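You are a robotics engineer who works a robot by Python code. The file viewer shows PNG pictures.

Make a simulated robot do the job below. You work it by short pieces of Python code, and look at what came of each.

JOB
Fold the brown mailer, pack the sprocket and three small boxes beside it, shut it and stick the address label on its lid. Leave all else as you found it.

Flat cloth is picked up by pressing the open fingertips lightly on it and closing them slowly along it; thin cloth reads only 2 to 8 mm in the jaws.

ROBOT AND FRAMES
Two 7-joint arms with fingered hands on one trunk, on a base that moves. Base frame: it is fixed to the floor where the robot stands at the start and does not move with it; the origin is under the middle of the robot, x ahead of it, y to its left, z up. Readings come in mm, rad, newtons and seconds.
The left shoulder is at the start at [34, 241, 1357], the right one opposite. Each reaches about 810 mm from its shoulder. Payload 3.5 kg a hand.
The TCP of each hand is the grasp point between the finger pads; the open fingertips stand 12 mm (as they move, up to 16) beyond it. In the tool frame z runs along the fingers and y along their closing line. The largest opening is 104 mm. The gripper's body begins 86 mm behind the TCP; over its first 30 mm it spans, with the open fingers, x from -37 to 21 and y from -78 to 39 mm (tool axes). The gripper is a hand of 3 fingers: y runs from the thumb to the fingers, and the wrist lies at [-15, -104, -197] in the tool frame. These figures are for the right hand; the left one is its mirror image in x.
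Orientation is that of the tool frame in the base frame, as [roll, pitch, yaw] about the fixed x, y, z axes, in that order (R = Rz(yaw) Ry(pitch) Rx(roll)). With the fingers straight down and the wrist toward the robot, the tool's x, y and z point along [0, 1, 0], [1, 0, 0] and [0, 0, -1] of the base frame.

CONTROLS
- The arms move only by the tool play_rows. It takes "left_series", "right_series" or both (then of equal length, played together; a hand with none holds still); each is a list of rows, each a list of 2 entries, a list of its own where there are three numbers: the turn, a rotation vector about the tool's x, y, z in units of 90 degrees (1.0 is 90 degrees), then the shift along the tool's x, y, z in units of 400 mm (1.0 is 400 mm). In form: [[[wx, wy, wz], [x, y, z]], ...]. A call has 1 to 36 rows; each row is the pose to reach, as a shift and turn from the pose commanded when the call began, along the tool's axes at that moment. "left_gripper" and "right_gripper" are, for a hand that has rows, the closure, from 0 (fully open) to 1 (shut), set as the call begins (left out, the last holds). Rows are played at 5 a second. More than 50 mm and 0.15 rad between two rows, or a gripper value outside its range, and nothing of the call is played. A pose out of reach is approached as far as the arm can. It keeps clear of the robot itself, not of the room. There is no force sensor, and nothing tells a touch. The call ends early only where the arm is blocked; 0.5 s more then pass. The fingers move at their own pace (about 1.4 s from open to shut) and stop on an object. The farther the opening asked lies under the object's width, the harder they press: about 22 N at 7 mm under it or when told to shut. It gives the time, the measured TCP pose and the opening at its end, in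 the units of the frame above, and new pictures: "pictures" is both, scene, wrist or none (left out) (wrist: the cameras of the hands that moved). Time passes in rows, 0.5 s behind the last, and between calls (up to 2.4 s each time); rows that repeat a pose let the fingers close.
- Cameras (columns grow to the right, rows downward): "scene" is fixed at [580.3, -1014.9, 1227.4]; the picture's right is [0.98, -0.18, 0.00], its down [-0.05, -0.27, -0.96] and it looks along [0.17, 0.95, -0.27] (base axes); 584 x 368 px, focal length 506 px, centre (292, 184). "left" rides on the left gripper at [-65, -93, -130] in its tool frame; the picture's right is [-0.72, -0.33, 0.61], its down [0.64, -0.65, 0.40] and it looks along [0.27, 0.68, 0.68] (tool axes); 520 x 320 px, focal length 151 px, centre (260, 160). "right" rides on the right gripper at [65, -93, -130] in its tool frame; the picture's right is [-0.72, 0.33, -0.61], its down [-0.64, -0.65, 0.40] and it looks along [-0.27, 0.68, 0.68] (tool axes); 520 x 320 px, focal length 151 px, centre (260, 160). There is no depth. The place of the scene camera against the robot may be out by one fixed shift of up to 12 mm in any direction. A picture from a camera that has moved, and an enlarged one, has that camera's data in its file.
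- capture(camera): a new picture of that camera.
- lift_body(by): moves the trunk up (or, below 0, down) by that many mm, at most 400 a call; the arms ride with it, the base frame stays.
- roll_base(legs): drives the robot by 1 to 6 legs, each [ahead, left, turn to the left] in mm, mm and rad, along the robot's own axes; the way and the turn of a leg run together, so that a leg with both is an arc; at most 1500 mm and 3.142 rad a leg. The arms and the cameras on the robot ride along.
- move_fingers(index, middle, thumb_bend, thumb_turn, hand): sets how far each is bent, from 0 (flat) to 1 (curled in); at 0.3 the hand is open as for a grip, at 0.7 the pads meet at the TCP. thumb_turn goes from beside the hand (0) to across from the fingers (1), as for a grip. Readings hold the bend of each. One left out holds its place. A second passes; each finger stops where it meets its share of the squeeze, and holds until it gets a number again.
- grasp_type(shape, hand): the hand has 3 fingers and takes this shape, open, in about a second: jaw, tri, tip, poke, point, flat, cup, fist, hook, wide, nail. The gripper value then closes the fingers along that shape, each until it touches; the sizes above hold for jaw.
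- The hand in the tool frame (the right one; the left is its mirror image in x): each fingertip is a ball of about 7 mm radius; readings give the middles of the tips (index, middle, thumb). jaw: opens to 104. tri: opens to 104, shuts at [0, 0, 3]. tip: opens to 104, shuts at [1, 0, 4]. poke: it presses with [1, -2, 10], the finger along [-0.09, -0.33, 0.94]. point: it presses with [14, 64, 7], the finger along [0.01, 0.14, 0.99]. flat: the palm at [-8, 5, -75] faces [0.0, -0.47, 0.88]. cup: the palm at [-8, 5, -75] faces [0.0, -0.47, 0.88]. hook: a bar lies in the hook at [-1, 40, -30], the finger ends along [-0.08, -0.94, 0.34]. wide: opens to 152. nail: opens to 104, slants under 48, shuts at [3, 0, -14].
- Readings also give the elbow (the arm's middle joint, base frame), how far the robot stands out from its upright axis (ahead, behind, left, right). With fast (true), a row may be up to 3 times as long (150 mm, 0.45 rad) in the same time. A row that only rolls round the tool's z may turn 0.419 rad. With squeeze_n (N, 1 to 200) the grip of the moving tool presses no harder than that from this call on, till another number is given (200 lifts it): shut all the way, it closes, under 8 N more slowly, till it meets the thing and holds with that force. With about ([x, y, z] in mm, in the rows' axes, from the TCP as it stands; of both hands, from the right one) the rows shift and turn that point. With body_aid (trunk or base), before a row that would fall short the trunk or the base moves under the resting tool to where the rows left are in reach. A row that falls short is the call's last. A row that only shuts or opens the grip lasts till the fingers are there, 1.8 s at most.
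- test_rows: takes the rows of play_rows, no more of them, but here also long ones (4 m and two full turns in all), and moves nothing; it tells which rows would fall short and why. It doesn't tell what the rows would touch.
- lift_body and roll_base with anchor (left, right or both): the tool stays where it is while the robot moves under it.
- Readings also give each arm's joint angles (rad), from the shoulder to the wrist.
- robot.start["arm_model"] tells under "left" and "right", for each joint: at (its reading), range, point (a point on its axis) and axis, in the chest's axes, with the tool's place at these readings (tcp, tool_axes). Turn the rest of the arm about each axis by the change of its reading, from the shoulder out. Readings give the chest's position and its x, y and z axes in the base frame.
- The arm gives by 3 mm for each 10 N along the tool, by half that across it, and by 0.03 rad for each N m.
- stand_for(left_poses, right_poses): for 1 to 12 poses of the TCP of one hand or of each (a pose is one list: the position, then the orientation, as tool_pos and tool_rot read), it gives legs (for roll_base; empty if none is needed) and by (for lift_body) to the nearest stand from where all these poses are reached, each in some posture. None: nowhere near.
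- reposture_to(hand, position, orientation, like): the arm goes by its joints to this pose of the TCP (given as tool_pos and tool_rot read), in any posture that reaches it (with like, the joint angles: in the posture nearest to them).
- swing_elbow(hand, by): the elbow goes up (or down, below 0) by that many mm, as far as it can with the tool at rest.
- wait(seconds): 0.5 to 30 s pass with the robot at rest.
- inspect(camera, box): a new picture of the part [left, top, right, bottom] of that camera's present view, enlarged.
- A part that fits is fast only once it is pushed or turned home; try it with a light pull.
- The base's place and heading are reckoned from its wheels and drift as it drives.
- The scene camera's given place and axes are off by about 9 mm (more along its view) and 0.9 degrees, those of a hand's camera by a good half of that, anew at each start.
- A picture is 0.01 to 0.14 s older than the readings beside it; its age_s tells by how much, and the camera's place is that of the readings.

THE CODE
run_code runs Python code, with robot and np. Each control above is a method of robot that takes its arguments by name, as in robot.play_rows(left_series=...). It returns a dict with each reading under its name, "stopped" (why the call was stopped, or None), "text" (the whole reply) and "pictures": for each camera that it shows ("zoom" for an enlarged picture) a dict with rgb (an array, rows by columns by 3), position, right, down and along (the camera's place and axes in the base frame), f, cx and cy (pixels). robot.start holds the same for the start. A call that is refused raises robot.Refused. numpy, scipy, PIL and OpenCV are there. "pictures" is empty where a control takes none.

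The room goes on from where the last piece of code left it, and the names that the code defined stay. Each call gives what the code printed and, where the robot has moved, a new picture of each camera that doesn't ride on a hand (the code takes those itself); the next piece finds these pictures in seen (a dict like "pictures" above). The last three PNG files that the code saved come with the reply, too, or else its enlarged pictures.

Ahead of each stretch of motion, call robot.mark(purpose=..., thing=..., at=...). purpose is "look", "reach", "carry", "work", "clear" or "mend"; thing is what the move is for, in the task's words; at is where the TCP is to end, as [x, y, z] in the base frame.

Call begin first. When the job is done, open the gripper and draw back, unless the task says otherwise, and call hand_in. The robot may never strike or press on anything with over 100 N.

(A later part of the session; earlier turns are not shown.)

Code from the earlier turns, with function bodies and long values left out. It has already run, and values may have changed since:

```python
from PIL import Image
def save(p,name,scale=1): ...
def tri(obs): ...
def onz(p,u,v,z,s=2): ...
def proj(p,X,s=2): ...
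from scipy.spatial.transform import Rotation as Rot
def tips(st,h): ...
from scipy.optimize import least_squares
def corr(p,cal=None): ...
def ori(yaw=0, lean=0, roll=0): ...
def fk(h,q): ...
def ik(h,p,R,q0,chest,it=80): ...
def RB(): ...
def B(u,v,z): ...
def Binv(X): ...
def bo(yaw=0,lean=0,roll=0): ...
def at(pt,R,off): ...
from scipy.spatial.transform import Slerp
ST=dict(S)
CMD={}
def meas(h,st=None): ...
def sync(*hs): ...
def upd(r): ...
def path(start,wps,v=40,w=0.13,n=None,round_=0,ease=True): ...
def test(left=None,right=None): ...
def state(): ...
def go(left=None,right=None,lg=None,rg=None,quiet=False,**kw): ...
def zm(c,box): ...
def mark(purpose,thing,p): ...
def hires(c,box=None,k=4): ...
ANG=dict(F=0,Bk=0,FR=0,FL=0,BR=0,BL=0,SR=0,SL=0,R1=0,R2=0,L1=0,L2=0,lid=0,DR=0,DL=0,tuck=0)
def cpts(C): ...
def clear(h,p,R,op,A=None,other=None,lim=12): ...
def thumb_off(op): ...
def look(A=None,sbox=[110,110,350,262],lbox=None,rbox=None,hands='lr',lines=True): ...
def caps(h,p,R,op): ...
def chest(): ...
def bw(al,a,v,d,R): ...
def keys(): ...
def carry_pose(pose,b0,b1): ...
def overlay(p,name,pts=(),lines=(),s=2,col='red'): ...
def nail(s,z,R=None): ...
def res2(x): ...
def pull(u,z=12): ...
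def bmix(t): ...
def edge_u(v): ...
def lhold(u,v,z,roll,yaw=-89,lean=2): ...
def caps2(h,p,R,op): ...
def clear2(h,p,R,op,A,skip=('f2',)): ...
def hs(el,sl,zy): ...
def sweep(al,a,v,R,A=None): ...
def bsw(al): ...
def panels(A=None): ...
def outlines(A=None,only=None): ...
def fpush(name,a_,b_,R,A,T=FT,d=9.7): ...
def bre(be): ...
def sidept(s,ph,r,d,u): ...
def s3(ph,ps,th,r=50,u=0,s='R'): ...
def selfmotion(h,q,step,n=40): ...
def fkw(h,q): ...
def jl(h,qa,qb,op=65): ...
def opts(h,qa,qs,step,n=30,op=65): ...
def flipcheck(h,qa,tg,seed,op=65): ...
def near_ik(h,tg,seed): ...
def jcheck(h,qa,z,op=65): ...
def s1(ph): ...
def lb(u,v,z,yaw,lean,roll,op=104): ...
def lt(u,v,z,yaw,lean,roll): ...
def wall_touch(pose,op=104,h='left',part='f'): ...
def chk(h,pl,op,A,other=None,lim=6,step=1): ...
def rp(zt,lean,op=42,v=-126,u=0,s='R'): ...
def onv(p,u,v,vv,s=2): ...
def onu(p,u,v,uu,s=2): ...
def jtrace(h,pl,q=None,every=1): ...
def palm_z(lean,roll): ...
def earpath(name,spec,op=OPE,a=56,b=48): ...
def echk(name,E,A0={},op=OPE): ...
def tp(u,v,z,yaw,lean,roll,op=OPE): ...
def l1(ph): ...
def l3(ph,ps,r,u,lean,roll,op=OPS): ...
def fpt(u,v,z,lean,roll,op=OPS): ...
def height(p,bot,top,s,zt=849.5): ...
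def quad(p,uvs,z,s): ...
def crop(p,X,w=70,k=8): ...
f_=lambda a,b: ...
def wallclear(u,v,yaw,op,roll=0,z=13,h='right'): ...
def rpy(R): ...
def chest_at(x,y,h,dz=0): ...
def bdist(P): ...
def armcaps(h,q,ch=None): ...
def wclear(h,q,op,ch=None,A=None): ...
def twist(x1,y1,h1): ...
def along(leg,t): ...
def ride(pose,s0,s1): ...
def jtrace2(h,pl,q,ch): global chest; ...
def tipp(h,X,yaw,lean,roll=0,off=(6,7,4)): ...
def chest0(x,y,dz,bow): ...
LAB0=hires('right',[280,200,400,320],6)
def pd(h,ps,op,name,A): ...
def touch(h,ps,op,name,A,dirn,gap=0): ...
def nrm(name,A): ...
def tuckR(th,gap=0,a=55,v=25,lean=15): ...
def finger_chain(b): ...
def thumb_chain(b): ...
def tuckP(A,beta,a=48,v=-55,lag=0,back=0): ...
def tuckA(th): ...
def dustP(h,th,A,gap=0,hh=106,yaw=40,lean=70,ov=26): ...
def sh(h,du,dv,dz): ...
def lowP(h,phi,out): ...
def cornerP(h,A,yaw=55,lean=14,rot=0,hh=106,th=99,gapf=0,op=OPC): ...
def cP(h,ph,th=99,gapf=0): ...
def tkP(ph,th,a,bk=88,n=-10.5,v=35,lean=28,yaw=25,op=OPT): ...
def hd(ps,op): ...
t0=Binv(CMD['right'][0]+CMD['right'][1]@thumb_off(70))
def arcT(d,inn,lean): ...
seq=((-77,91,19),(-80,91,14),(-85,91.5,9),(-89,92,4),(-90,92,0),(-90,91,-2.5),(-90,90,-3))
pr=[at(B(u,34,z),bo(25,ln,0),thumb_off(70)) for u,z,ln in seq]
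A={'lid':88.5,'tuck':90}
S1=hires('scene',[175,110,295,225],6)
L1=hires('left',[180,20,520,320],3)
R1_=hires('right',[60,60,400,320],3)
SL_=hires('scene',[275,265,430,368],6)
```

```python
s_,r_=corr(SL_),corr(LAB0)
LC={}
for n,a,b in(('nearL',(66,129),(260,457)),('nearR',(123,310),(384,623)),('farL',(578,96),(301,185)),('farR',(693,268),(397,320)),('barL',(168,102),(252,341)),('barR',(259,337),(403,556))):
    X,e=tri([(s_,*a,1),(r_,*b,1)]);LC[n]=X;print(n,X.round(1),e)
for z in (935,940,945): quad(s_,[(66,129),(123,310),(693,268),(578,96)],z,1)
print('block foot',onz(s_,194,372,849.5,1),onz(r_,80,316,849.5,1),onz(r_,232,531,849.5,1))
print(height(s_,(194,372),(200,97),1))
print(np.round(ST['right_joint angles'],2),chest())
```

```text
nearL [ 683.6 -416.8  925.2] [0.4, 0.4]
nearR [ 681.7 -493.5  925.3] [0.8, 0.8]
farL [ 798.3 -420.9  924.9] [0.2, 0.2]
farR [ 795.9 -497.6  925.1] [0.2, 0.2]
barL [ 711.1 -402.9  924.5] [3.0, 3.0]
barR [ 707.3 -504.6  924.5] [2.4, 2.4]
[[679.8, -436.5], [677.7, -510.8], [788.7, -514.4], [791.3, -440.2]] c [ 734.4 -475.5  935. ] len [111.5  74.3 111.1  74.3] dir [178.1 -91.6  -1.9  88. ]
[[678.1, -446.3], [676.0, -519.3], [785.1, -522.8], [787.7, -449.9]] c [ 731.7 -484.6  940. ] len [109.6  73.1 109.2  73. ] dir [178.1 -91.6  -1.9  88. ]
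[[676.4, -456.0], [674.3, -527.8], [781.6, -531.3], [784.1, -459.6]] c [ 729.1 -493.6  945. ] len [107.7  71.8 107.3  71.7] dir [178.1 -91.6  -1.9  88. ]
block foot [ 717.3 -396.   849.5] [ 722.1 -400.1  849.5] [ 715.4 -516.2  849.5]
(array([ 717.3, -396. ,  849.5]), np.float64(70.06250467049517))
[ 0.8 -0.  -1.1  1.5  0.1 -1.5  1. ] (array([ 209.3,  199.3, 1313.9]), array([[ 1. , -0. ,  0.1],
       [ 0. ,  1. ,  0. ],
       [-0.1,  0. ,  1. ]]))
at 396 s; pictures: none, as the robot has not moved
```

```python
LY=-1.9;ld=np.array([np.cos(np.radians(LY)),np.sin(np.radians(LY)),0])
LN=(LC['nearL']+LC['nearR'])/2+[0,0,1.3]
RL=ori(LY,70,0)
GL=at(LN+ld*17,RL,[-1,0,3.5]);PL=(GL[0]-ld*42+[0,0,2],RL);print(GL[0],PL[0])
DZ=100
Rm=Slerp([0,1],Rot.from_matrix([CMD['right'][1],RL]))
pr=path(CMD['right'],[(CMD['right'][0]+[0,-5,45],CMD['right'][1]),((625,60,1020),Rm(.15).as_matrix()),((630,-250,1028),Rm(.7).as_matrix()),(PL[0]+[0,0,DZ],RL)],v=44,round_=6)
pL=path(CMD['left'],[(CMD['left'][0]+[0,8,40],CMD['left'][1]),(CMD['left'][0]+[-15,35,150],CMD['left'][1])],v=35,round_=4)
test(pL,pr);J=jtrace('right',pr);print(J[::3].round(2),J[-1].round(2))
print([wclear('right',q,30)[1] for q in J[1:]][:8])
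def tabclear(h,q,op,ch=None):
    C,(p,R)=armcaps(h,q,ch);N,P,Rr=cpts(C+caps(h,p,R,op))
    d=np.hypot(np.maximum(P[:,2]-851,0),np.maximum(556.4+(P[:,1]-200)*.035-P[:,0],0))-Rr;N=np.array(N)
    return {str(k):int(d[N==k].min()) for k in('cam','wrist','fore','t0')}
cp,cR=chest();ch=(cp+[19,0,-DZ],Rot.from_euler('y',.04).as_matrix()@cR)
q,e,a,P=ik('right',*GL,J[-1],ch);print(q.round(2),e,a,P[3].round(),P[5].round(),tabclear('right',q,25,ch))
```

```text
[ 696.4 -454.6  927.7] [ 654.4 -453.2  929.7]
every row is in reach
left fingertips at the last pose, as now bent (base frame): [[722.0, 357.0, 1127.0], [729.0, 372.0, 1122.0], [656.0, 385.0, 1087.0]]
right fingertips at the last pose, as now bent (base frame): [[674.0, -446.0, 1068.0], [672.0, -463.0, 1068.0], [643.0, -452.0, 988.0]]
[[ 0.8 -0.  -1.1  1.6  0.2 -1.6  0.9]
 [ 0.7  0.3 -1.   2.   0.2 -1.7  0.9]
 [ 0.5  0.7 -0.8  2.3  0.2 -1.5  0.9]
 [-0.   1.2 -0.5  2.4 -0.1 -0.9  1.2]
 [-0.7  1.1  0.3  2.1 -0.9 -0.3  1.9]
 [-0.2  0.4  0.7  1.5 -1.   0.6  1.6]
 [ 0.2  0.6  0.8  0.8 -0.8  1.1  1.1]] [ 0.2  0.6  0.8  0.8 -0.8  1.1  1.1]
[(-9, 'lid', 'f'), (-7, 'lid', 'f'), (-6, 'tuck', 't2'), (-5, 'DR', 't2'), (24, 'DR', 'f'), (64, 'DR', 'f'), (106, 'DR', 'f'), (149, 'DR', 'f')]
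[ 0.3  0.7  0.5  0.6 -0.5  1.1  1. ] 0.001990612584338164 0.0010411290679731905 [ 327. -252. 1007.] [ 475. -462.  897.] {'cam': 12, 'wrist': 25, 'fore': 24, 't0': 38}
at 396 s; pictures: scene
```

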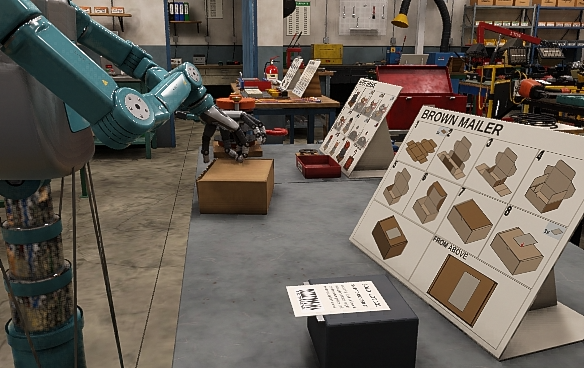

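```python
ANG.update(lid=88.5,tuck=88,DR=90,DL=90,Bk=91.5)
DZ=110
pr=path(CMD['right'],[(CMD['right'][0]+[0,-5,45],CMD['right'][1]),((645,60,1015),Rm(.15).as_matrix()),((680,-230,1025),Rm(.65).as_matrix()),(PL[0]+[0,0,DZ],RL)],v=44,round_=6)
pL=path(CMD['left'],[(CMD['left'][0]+[0,8,40],CMD['left'][1]),(CMD['left'][0]+[-15,35,160],CMD['left'][1])],v=35,round_=4)
J=jtrace('right',pr);print(J[:,3].max(),[wclear('right',q,30)[1][0] for q in J][:8])
mark('reach','address label',GL[0])
go(pL,pr,rg=1-28/104)
S1=hires('scene',[175,130,295,225],6);overlay(corr(S1),'c.png',[],outlines(),s=1)
L1=hires('left',[180,20,520,320],3);overlay(corr(L1),'a.png',[],[],s=1)
print(np.round(ST['right_joint angles'],2))
```

```text
2.2712993727147204 [20, 46, 51, 55, 60, 70, 90, 119]
left box [-20.3 147.4 265.7] err [ 1.1  2.3 -0.3] rot 0.3 open 66.3 tips [[15.2, 137.0, 284.7], [18.4, 154.1, 279.1], [-53.3, 148.6, 242.8]]
right box [ 132.2 -665.1  190.1] err [1.8 1.5 2.9] rot 0.2 open 27.5 tips [[141.8, -657.6, 208.5], [144.8, -674.2, 207.2], [127.5, -666.4, 168.8]]
[ 0.1  0.7  0.6  0.8 -0.5  1.   1.1]
at 401 s; pictures: scene, c.png, a.png
```

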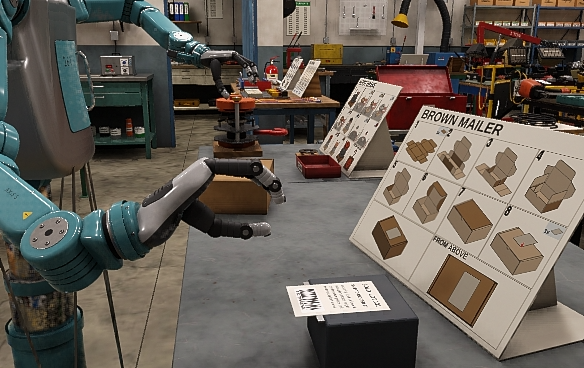

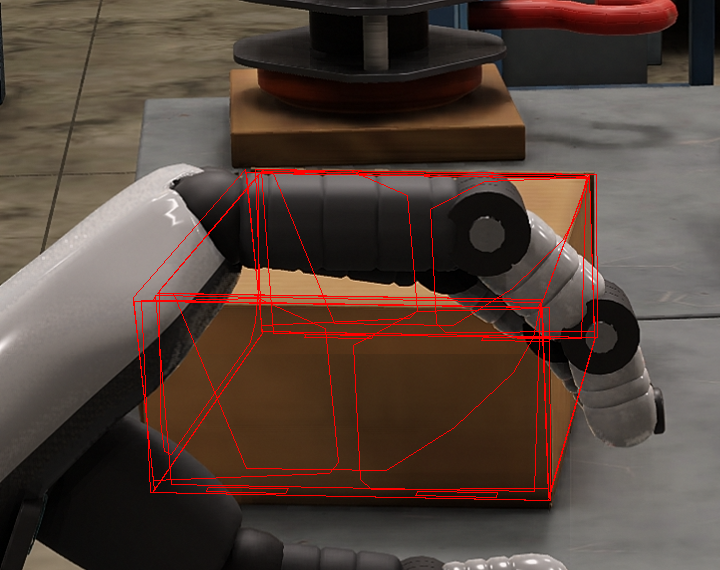

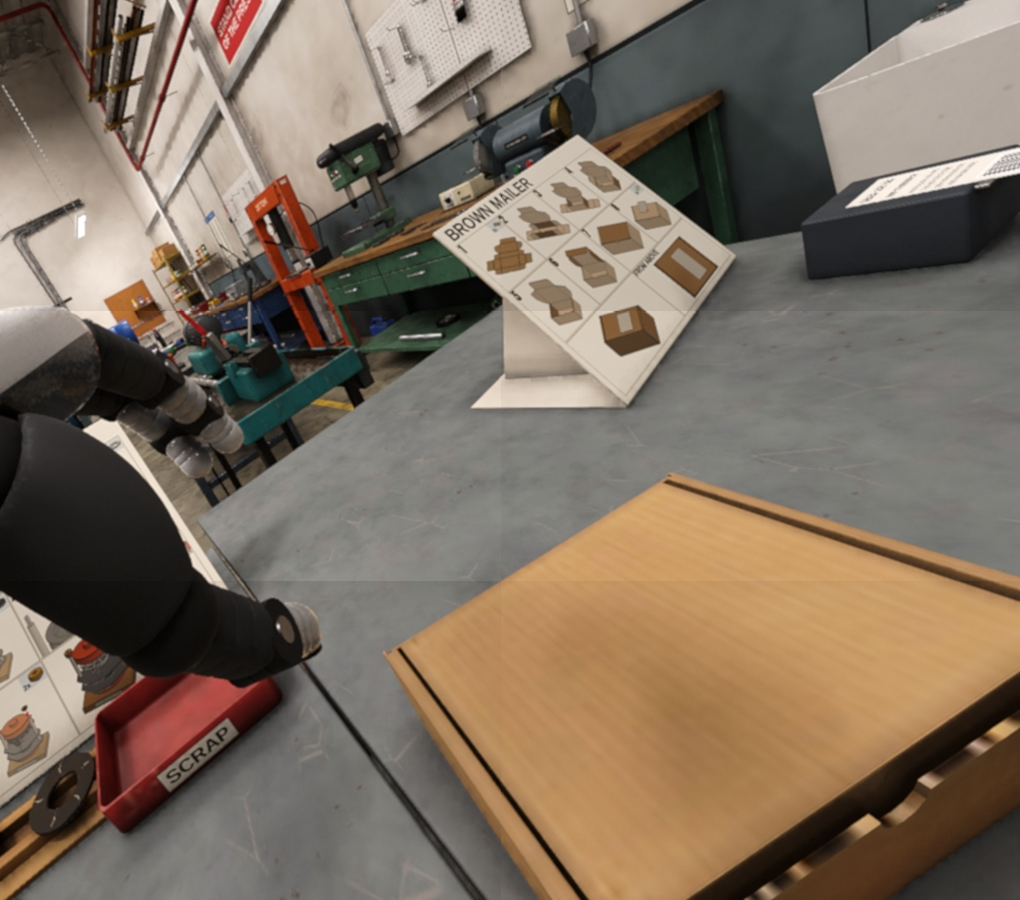

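```python
r=upd(robot.lift_body(by=-DZ));sync();state();print(meas('right')[0],np.round(ST['right_joint angles'],2),chest()[0],tabclear('right',ST['right_joint angles'],28))
T=tips(ST,'right')
SL2=hires('scene',[215,225,400,340],6);overlay(corr(SL2),'c.png',T,[[LC['nearL'],LC['nearR'],LC['farR'],LC['farL'],LC['nearL']]],s=1)
R2=hires('right',[140,100,340,260],5);overlay(corr(R2),'b.png',T,[[LC['nearL'],LC['nearR'],LC['farR'],LC['farL'],LC['nearL']]],s=1)
S1=hires('scene',[175,130,295,225],6);overlay(corr(S1),'a.png',[],[],s=1)
```

```text
left box [-22.8 146.9 155.4] err [0. 0. 0.] rot 0.0 open 66.3 tips [[12.6, 136.6, 174.4], [15.8, 153.6, 168.8], [-55.9, 148.1, 132.5]]
right box [ 130.6 -666.8   77.4] err [0. 0. 0.] rot 0.0 open 27.5 tips [[140.3, -659.3, 95.8], [143.3, -675.9, 94.5], [125.9, -668.1, 56.1]]
[ 654.3 -453.   929.9] [-0.   0.8  0.5  0.9 -0.1  0.9  0.9] [ 235.7  199.2 1201.9] {'cam': 36, 'wrist': 44, 'fore': 61, 't0': 40}
at 403 s; pictures: scene, c.png, b.png, a.png
```

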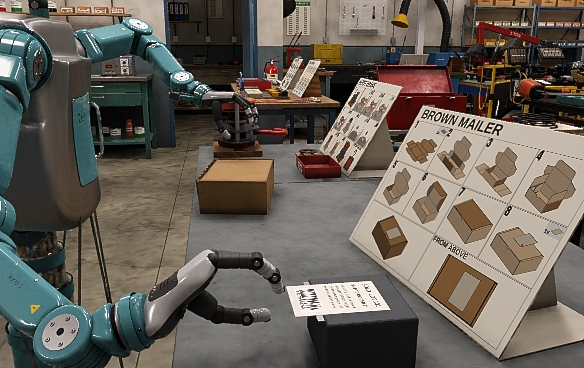

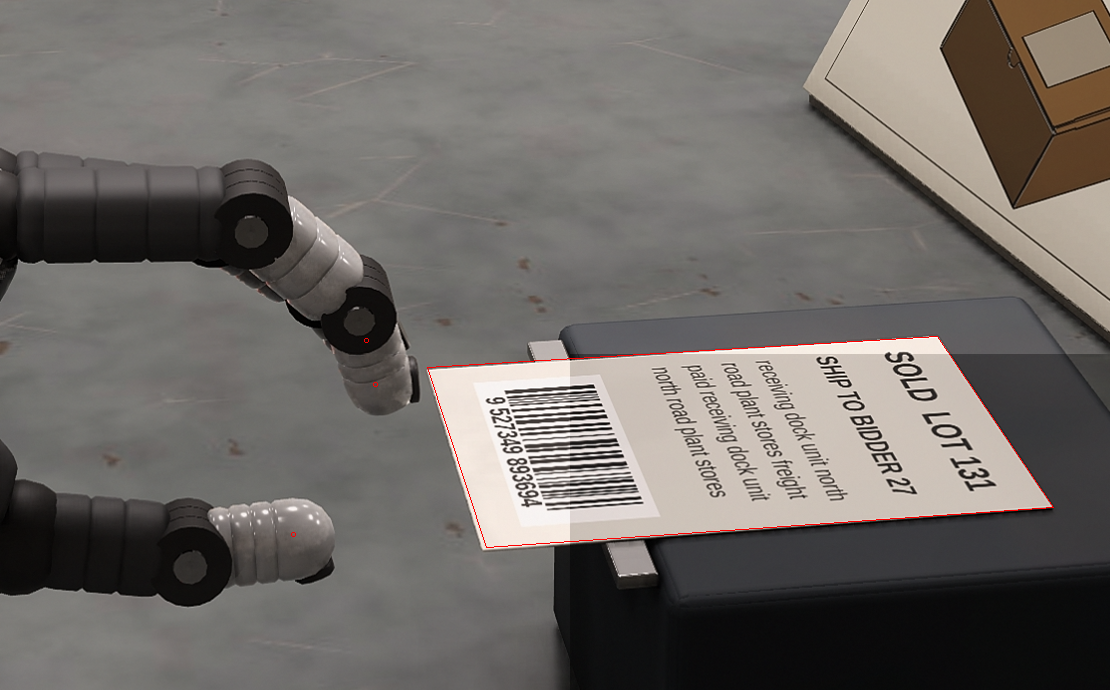

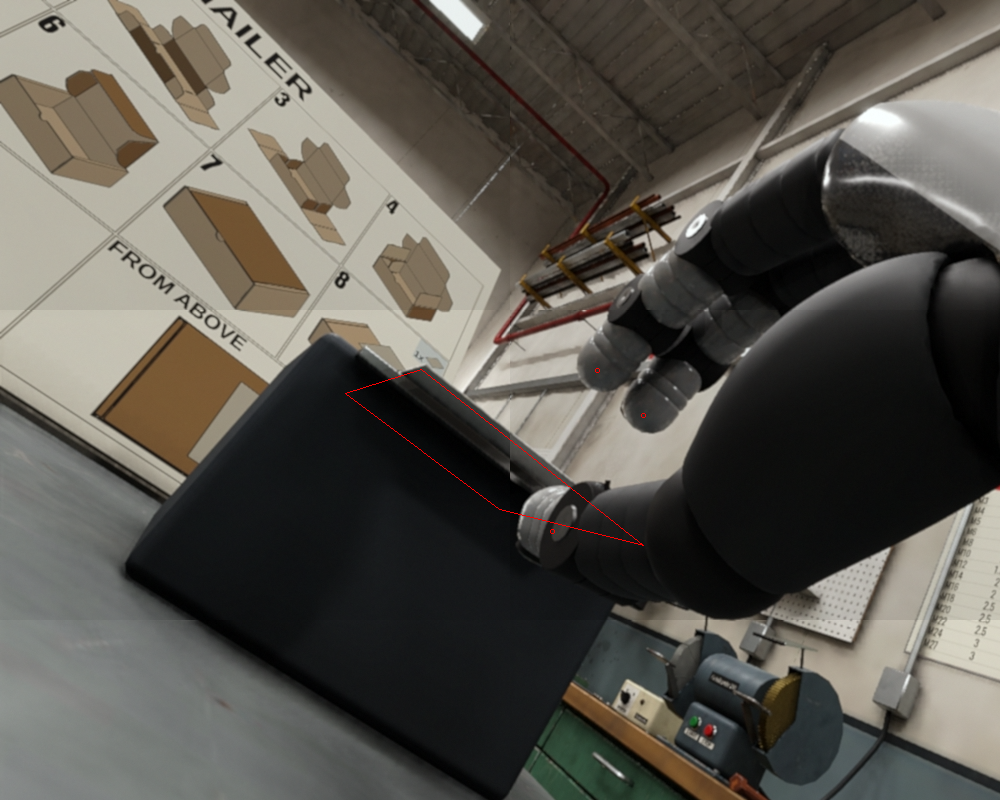

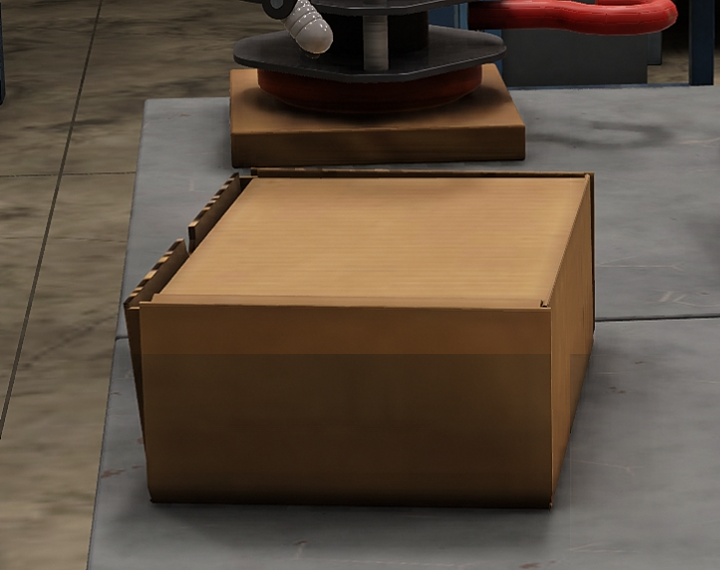

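```python
GL=(GL[0]-[0,0,0.8]-ld*0.5,RL)
pr=path(CMD['right'],[GL],v=16);test(right=pr)
go(right=pr);T=tips(ST,'right');print(T,tabclear('right',ST['right_joint angles'],28))
SL2=hires('scene',[240,245,400,340],6);overlay(corr(SL2),'c.png',T,[],s=1)
R2=hires('right',[160,120,320,250],6);overlay(corr(R2),'b.png',T,[[LC['nearL'],LC['nearR'],LC['farR'],LC['farL'],LC['nearL']]],s=1)
```

```text
every row is in reach
right fingertips at the last pose, as now bent (base frame): [[708.0, -448.0, 945.0], [707.0, -465.0, 945.0], [692.0, -454.0, 905.0]]
left box [-20.7 147.8 156.5] err [2.3 0.4 1.1] rot 0.1 open 66.3 tips [[14.8, 137.4, 175.5], [18.0, 154.5, 169.9], [-53.7, 149.1, 133.6]]
right box [ 173.  -656.4   75.2] err [2.  2.2 0.8] rot 0.3 open 27.5 tips [[182.7, -648.8, 93.5], [185.7, -665.5, 92.3], [168.2, -657.7, 53.9]]
[[ 709.1 -447.3  946. ]
 [ 708.2 -464.1  944.8]
 [ 692.9 -452.6  906.4]] {'cam': 11, 'wrist': 24, 'fore': 23, 't0': 37}
at 404 s; pictures: scene, c.png, b.png
```

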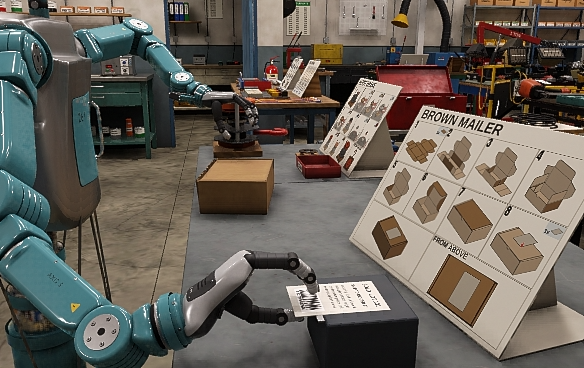

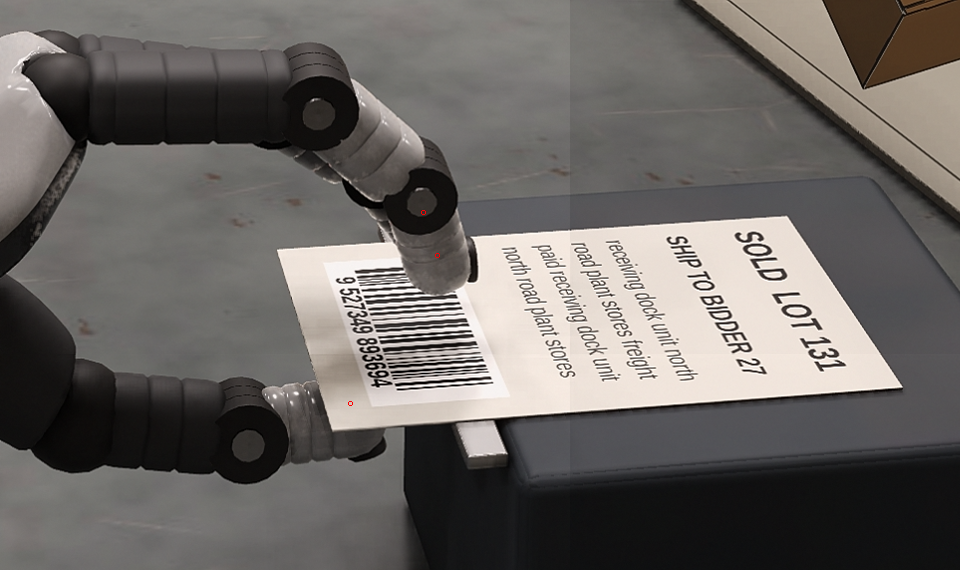

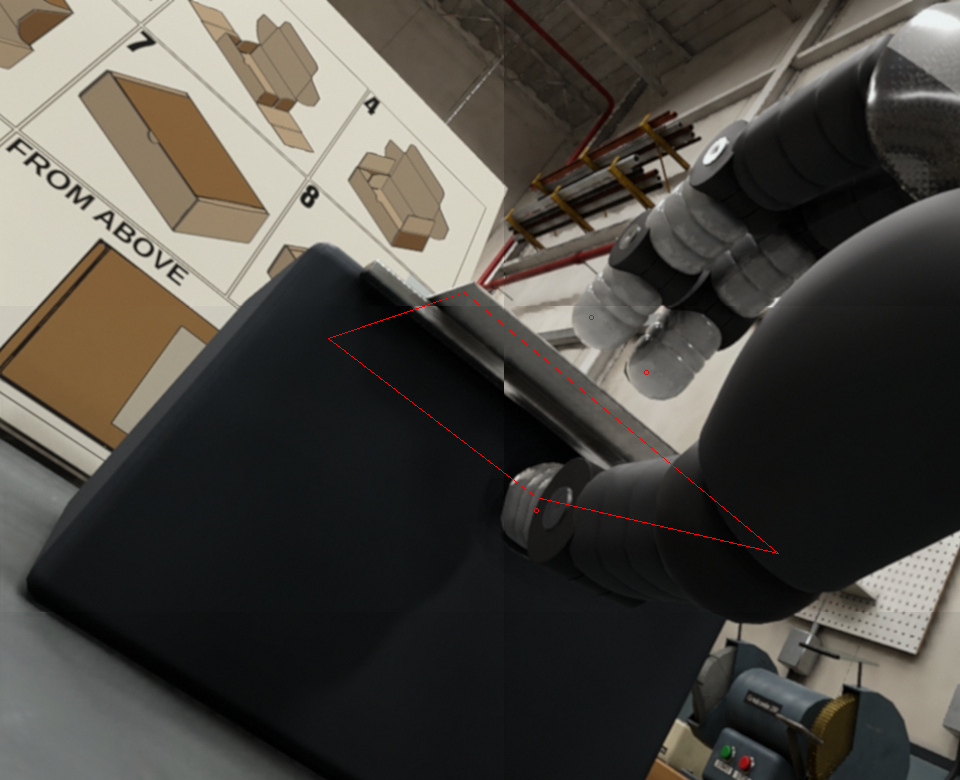

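```python
G2=(GL[0]+[-0.5,-1,0.5],RL)
go(right=[G2]*3,rg=1.0,squeeze_n=8);T=tips(ST,'right');print(T,ST['right_fingertips'])
SL2=hires('scene',[240,245,400,340],6);overlay(corr(SL2),'c.png',[],[],s=1)
R2=hires('right',[160,120,320,250],6);overlay(corr(R2),'b.png',[],[],s=1)
```

```text
left box [-20.7 147.9 156.3] err [2.3 0.5 0.9] rot 0.1 open 66.3 tips [[14.8, 137.6, 175.3], [17.9, 154.7, 169.6], [-53.8, 149.0, 133.4]]
right box [ 172.3 -659.4   74.5] err [ 1.2  0.4 -0.4] rot 0.1 open 2.4 tips [[178.6, -652.3, 82.3], [180.9, -668.9, 78.4], [172.1, -659.4, 63.9]]
[[ 704.3 -449.7  934.8]
 [ 702.7 -466.4  930.9]
 [ 696.4 -455.2  916.4]] [[5.8, 9.9, 4.4], [-11.0, 5.9, 4.8], [0.0, -10.0, 3.4]]
at 405 s; pictures: scene, c.png, b.png
```

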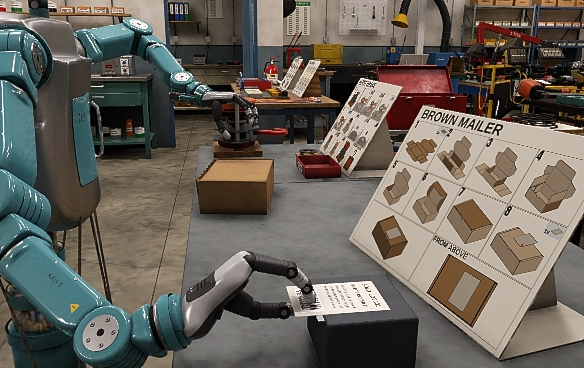

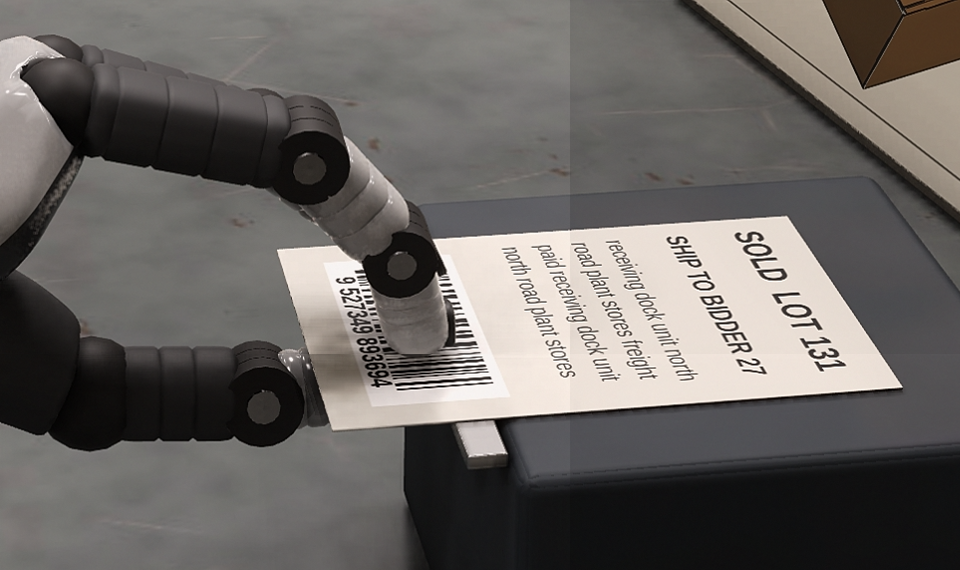

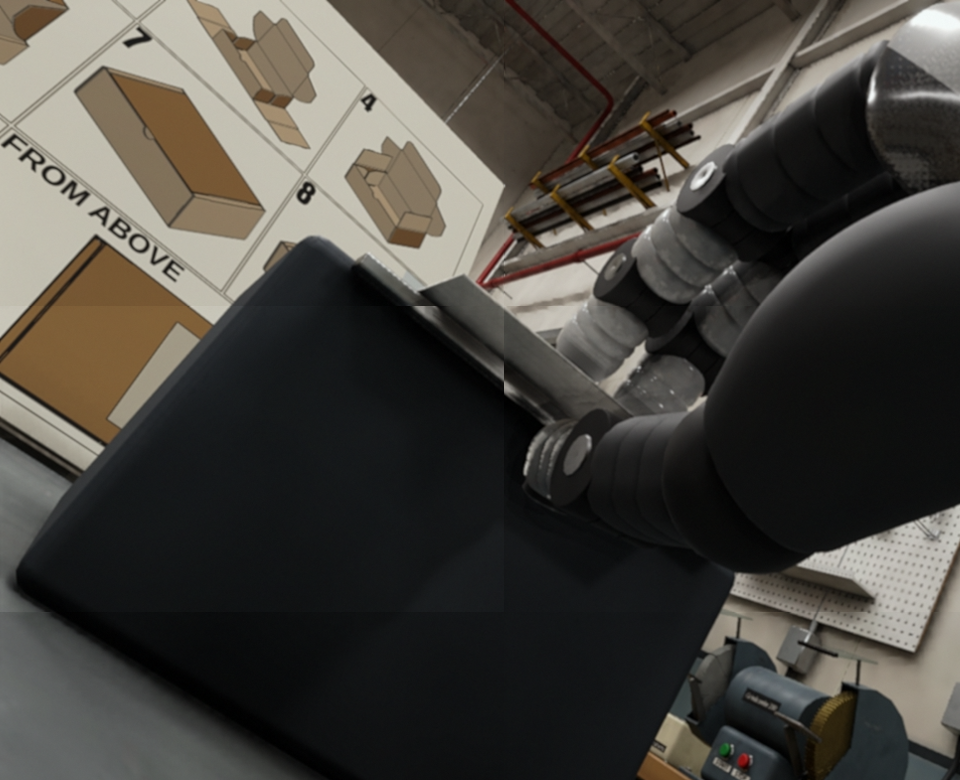

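```python
r=robot.capture(camera='scene');print({k:r[k] for k in r if 'right_finger' in k or 'right_open' in k or 'right_bend' in k or k=='right_tool_pos'});print([k for k in r])
z=zm('scene',[270,280,330,325]);save(z,'c.png',2)
z=hires('right',[235,160,285,210],6);Image.fromarray(np.clip(z['rgb']*1.8,0,255).astype(np.uint8)).resize((900,900),Image.LANCZOS).save('b.png')
```

```text
{}
['stopped', 'text', 'taken', 'pictures']
at 405 s; pictures: c.png, b.png
```

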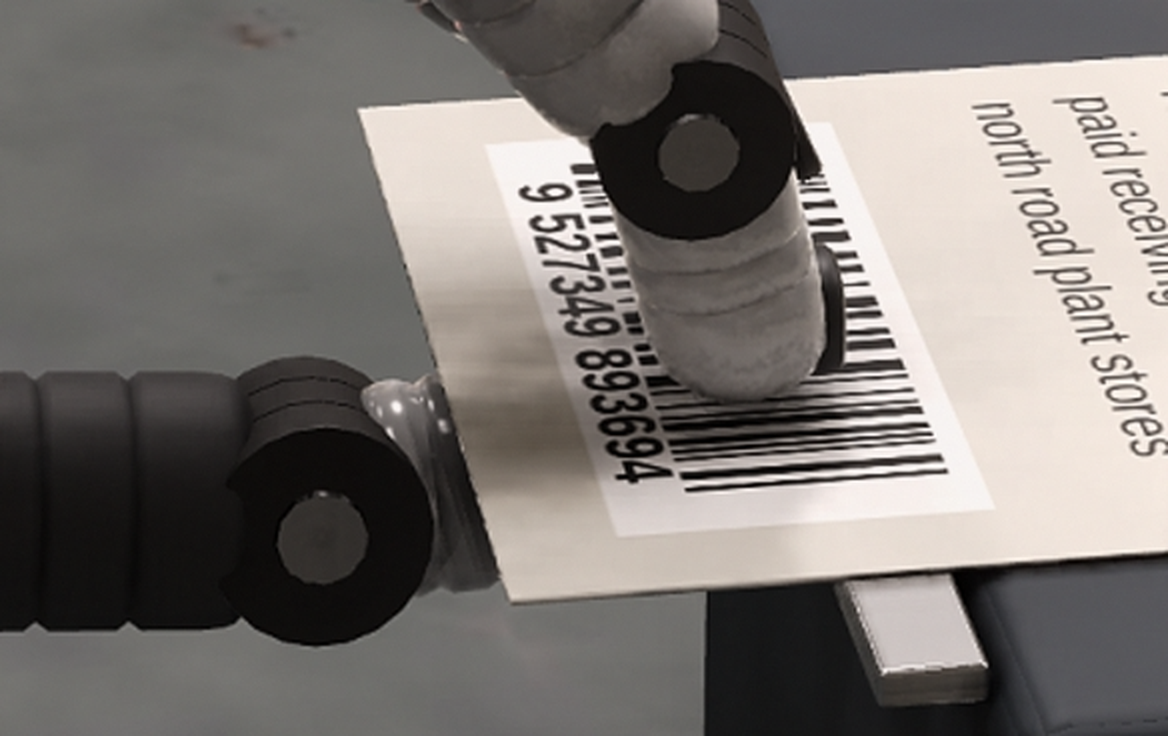

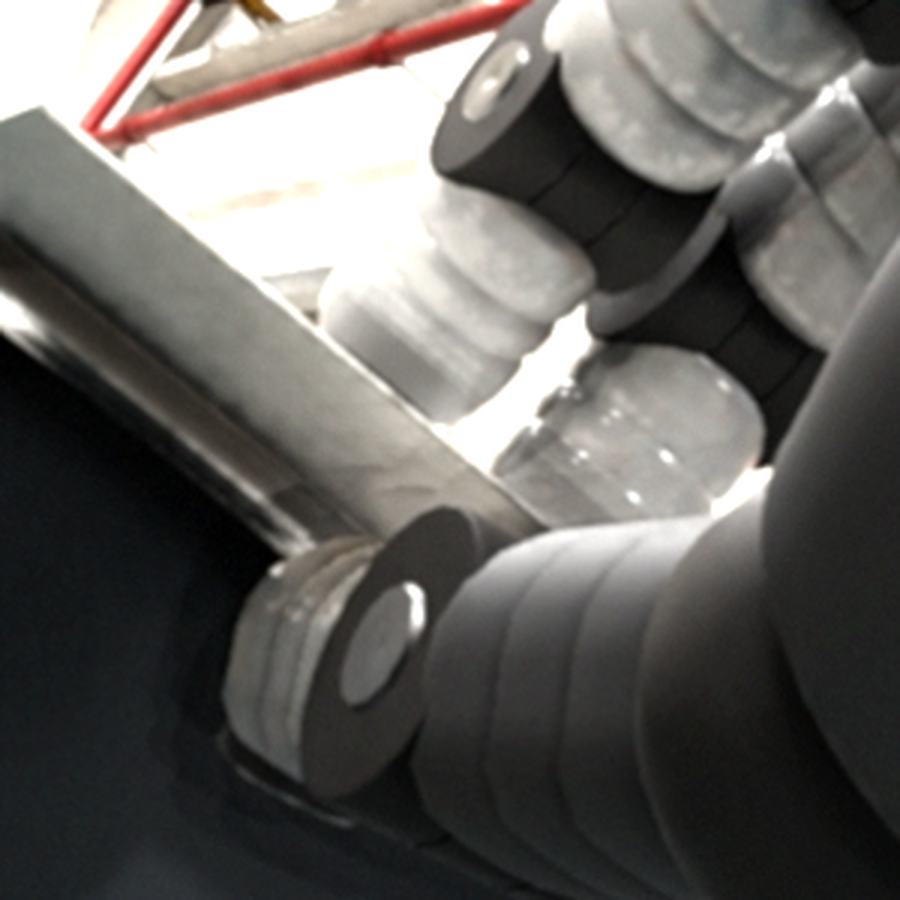

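```python
pr=[(G2[0]+np.array([dx,0,dz]),RL) for dx,dz in((0,3),(0,8),(0,15),(0,23),(-1,32),(-3,42),(-6,52),(-9,60))]
mark('carry','address label',B(-42,0,125))
go(right=pr,squeeze_n=10);T=tips(ST,'right');print(T,ST['right_fingertips'])
SL2=hires('scene',[230,200,410,340],5);overlay(corr(SL2),'c.png',[],[],s=1)
R2=hires('right',[140,100,340,260],5);overlay(corr(R2),'b.png',[],[],s=1)
```

```text
left box [-20.7 148.  156.2] err [2.3 0.6 0.8] rot 0.1 open 66.3 tips [[14.8, 137.7, 175.2], [17.9, 154.8, 169.5], [-53.8, 149.1, 133.3]]
right box [ 162.2 -662.2  134.9] err [-0.3 -0.1 -0. ] rot 0.3 open 0.1 tips [[165.8, -657.0, 139.4], [169.4, -671.5, 137.1], [163.3, -662.3, 129.8]]
[[ 690.7 -451.3  991.9]
 [ 691.  -466.4  989.6]
 [ 687.1 -456.   982.3]] [[4.5, 5.8, 2.7], [-10.5, 3.9, 4.2], [-0.3, -4.5, 2.7]]
at 407 s; pictures: scene, c.png, b.png
```

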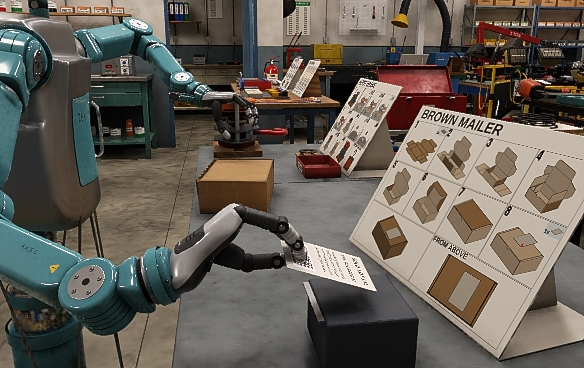

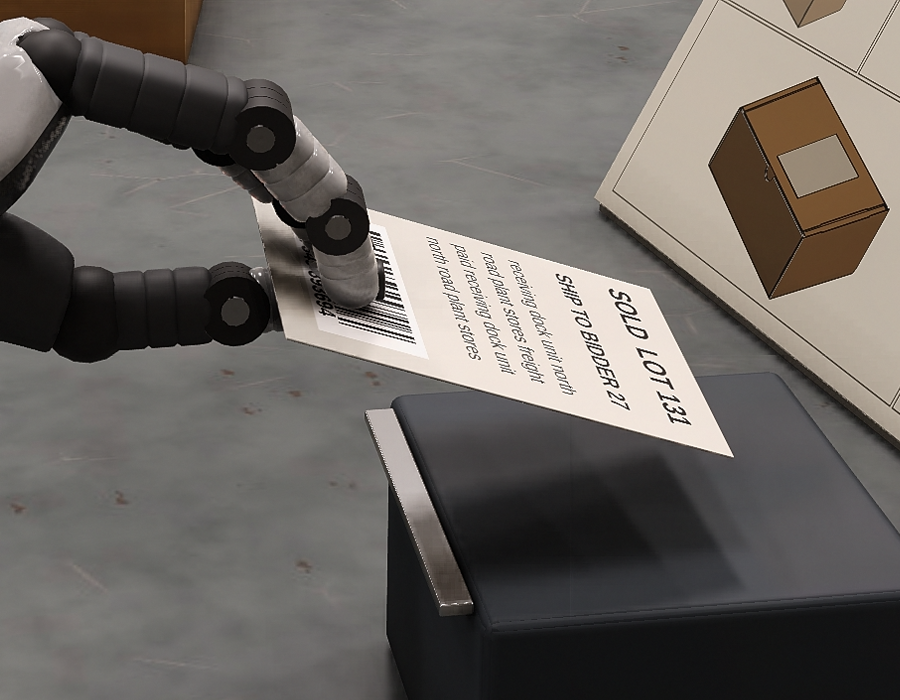

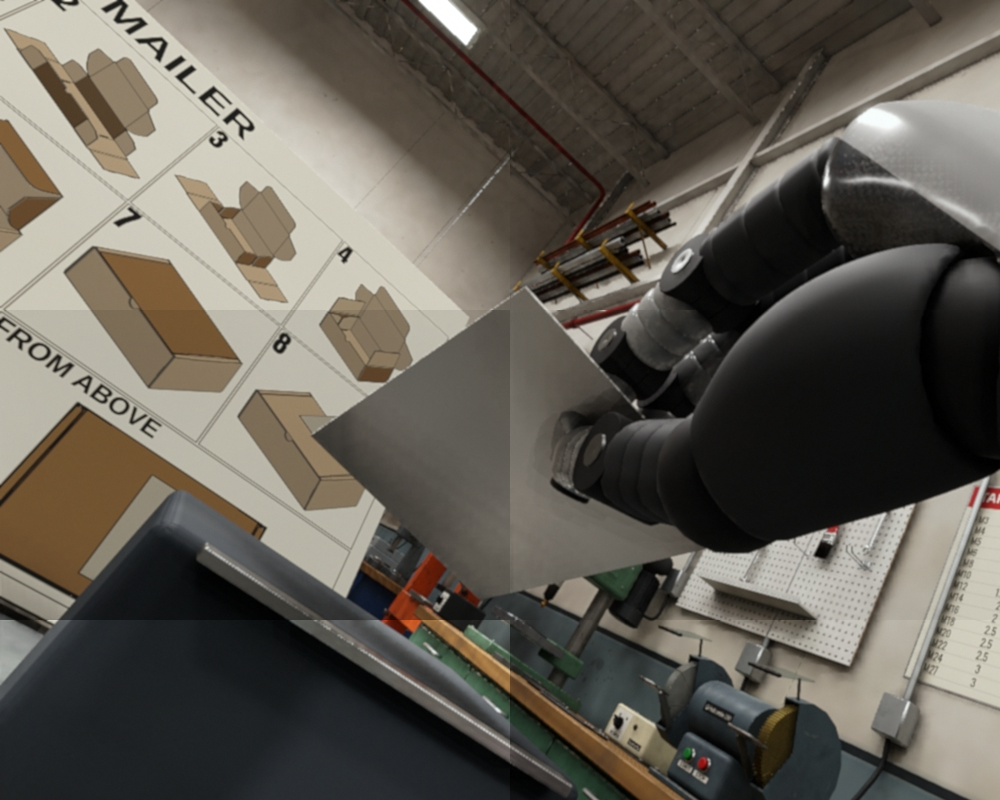

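```python
LW,LLn=76.7,114.6
def labC(Tp,Tr): return Tp+np.array([[LW/2,0,0],[-LW/2,0,0],[-LW/2,0,LLn],[LW/2,0,LLn]])@Tr.T   # nearL nearR farR farL
def fitlab(obs,x0=np.array([-1,0,-13,0,0,0.])):
    p,R=meas('right')
    def res(x):
        C=p+labC(x[:3],Rot.from_rotvec(np.radians(x[3:])).as_matrix())@R.T;r=[]
        for pic,i,uv in obs:
            c=corr(pic);r+=list((proj(c,C[i],1)-uv)/c['f']*np.linalg.norm(C[i]-c['position']))
        return r
    s=least_squares(res,x0);print(s.x.round(1),s.fun.round(1));return s.x
LX=fitlab([(SL2,3,(651,289)),(SL2,2,(733,457)),(SL2,1,(285,337)),(R2,0,(526,286)),(R2,3,(312,434)),(R2,2,(482,598))])
def layP(tilt,zfar,uc=0,vc=0):
    Rl=bo(0,90-tilt,0);far=B(uc+LLn/2,vc,zfar);near=far-Rl[:,2]*LLn
    R=Rl@Rot.from_rotvec(np.radians(LX[3:])).as_matrix().T;return near-R@LX[:3],R
LP=layP(20,80.5);print(Binv(LP[0]),clear('right',*LP,0,None,lim=25),clear('right',*LP,14,None,lim=25))
PIN=tp(48,0,90,-45,25,0,66)
P6=lambda ps:[float(x) for x in list(ps[0])+list(rpy(ps[1]))]
print(robot.stand_for(right_poses=[P6(LP),P6(layP(20,130)),P6((LP[0]-RB()@[50,0,0],LP[1]))],left_poses=[P6(PIN)])['text'])
```

```text
[ -0.9   1.1 -14.7   0.2   1.9   7.4] [-0.4 -1.1  0.2 -0.8  0.2 -0.2 -0.3  0.2 -0.2  0.5  0.2  1.2]
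[-37.    0.3 113.6] {'F': ('t0', 5), 'lid': ('t1', 2), 'tuck': ('t1', 6)} {'F': ('t1', 4), 'lid': ('t1', -1), 'tuck': ('t1', 3)}
legs: [[-75.0, 0.0, 0.0]]
by: -100.0
at 407 s; pictures: scene
```

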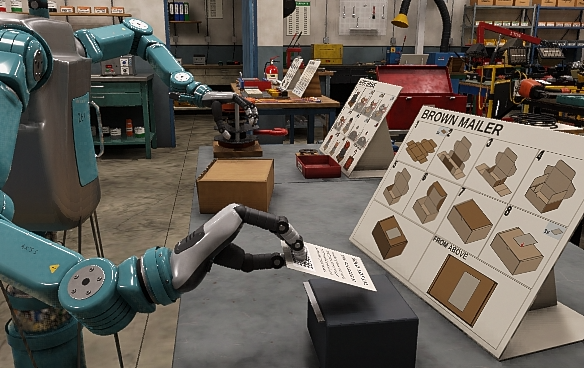

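```python
s0=np.array(ST['robot x, y, heading'])
for cand in ((110,320,0),(100,330,5),(105,300,8),(90,350,0)):
    s1=np.array([cand[0],cand[1],np.radians(cand[2])]);T_=lambda ps:ride(ps,s1,s0)
    HVL=T_(layP(24,135));LPc=T_(layP(24,80.5));WB=T_((layP(24,80.5)[0]-RB()@[45,0,0],layP(24,80.5)[1]))
    pr=path(CMD['right'],[((690,-380,1040),CMD['right'][1]),HVL,LPc,WB],v=44)
    pL=path(CMD['left'],[T_(tp(48,0,130,-45,25,0,66)),T_(PIN)],v=44)
    print(cand,HVL[0].round());test(pL,pr);J=jtrace('right',pr);x,Rx,P,_=fk('right',J[-3]);print(J[:,3].max().round(2),J[-3].round(2).tolist(),'elbow(chest)',P[3].round(),'wrist',P[5].round(),jtrace('left',pL)[-1].round(2).tolist())
```

```text
(110, 320, 0) [ 723.  131. 1027.]
every row is in reach
left fingertips at the last pose, as now bent (base frame): [[842.0, 50.0, 976.0], [856.0, 60.0, 976.0], [806.0, 115.0, 943.0]]
right fingertips at the last pose, as now bent (base frame): [[686.0, 145.0, 975.0], [683.0, 129.0, 975.0], [680.0, 139.0, 966.0]]
2.29 [-0.18, -0.92, -0.02, 1.93, -1.2, 0.31, 0.2] elbow(chest) [  15.    1. -184.] wrist [ 290.  -53. -186.] [1.75, 0.0, -2.11, 1.0, 2.79, -0.12, -0.91]
(100, 330, 5) [ 724.   74. 1027.]
every row is in reach
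left fingertips at the last pose, as now bent (base frame): [[836.0, -17.0, 976.0], [851.0, -8.0, 976.0], [806.0, 51.0, 943.0]]
right fingertips at the last pose, as now bent (base frame): [[688.0, 91.0, 975.0], [684.0, 75.0, 975.0], [682.0, 86.0, 966.0]]
2.28 [-0.12, -0.88, 0.08, 2.0, -1.24, 0.28, 0.3] elbow(chest) [  26.   -9. -195.] wrist [ 293.  -91. -187.] [1.64, -0.23, -2.02, 0.62, 2.79, -0.33, -1.0]
(105, 300, 8) [ 715.   76. 1027.]
every row is in reach
left fingertips at the last pose, as now bent (base frame): [[822.0, -20.0, 976.0], [838.0, -12.0, 976.0], [796.0, 49.0, 943.0]]
right fingertips at the last pose, as now bent (base frame): [[680.0, 95.0, 975.0], [675.0, 80.0, 975.0], [674.0, 91.0, 966.0]]
2.29 [-0.16, -1.0, 0.11, 1.99, -1.15, 0.37, 0.13] elbow(chest) [  22.   11. -169.] wrist [ 287.  -77. -187.] [1.64, -0.2, -1.97, 0.67, 2.74, -0.35, -1.02]
(90, 350, 0) [ 744.  101. 1027.]
every row is in reach
left fingertips at the last pose, as now bent (base frame): [[863.0, 21.0, 976.0], [877.0, 31.0, 976.0], [827.0, 86.0, 943.0]]
right fingertips at the last pose, as now bent (base frame): [[707.0, 115.0, 975.0], [704.0, 99.0, 975.0], [701.0, 110.0, 966.0]]
2.24 [-0.05, -0.83, 0.06, 1.93, -1.34, 0.24, 0.43] elbow(chest) [  38.  -20. -207.] wrist [ 310.  -83. -186.] [1.67, -0.16, -2.07, 0.67, 2.82, -0.27, -0.96]
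at 407 s; pictures: scene
```

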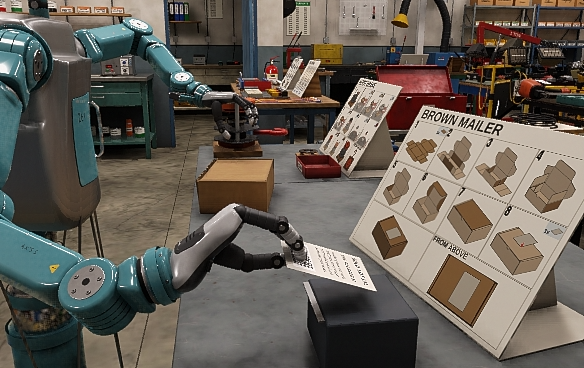

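```python
s1=np.array([102,330,s0[2]]);T_=lambda ps:ride(ps,s1,s0)
HVL=T_(layP(24,132))
pr=path(CMD['right'],[((695,-370,1035),CMD['right'][1]),HVL],v=40,round_=8)
print(HVL[0],[clear('right',*b,0,None,other=('left',*CMD['left'],66),lim=30) for b in pr[-3:]]);test(right=pr)
mark('carry','address label',layP(24,80.5)[0])
go(right=pr,squeeze_n=6);print(np.round(ST['right_joint angles'],2),ST['right_elbow'],ST['right_fingertips'])
o=look(hands='r',sbox=[100,60,340,240],rbox=[100,60,400,300],lines=False)
```

```text
[ 728.5  105.2 1024.1] [{}, {}, {}]
every row is in reach
right fingertips at the last pose, as now bent (base frame): [[736.0, 110.0, 1027.0], [732.0, 94.0, 1027.0], [730.0, 105.0, 1017.0]]
left box [-20.5 147.9 156. ] err [2.5 0.5 0.6] rot 0.2 open 66.3 tips [[15.0, 137.7, 175.0], [18.1, 154.8, 169.3], [-53.6, 149.1, 133.2]]
right box [  79.1 -105.7  169.8] err [ 2.3  0.  -1.8] rot 0.6 open 0.1 tips [[84.6, -100.1, 172.9], [84.7, -115.8, 173.1], [79.1, -105.8, 163.2]]
[ 0.3  0.2 -0.8  2.  -1.3 -1.1  1. ] [343.6, -69.9, 909.7] [[5.1, 5.7, 3.6], [-10.5, 3.9, 4.2], [0.8, -6.0, 2.6]]
at 411 s; pictures: scene, c.png, b.png
```

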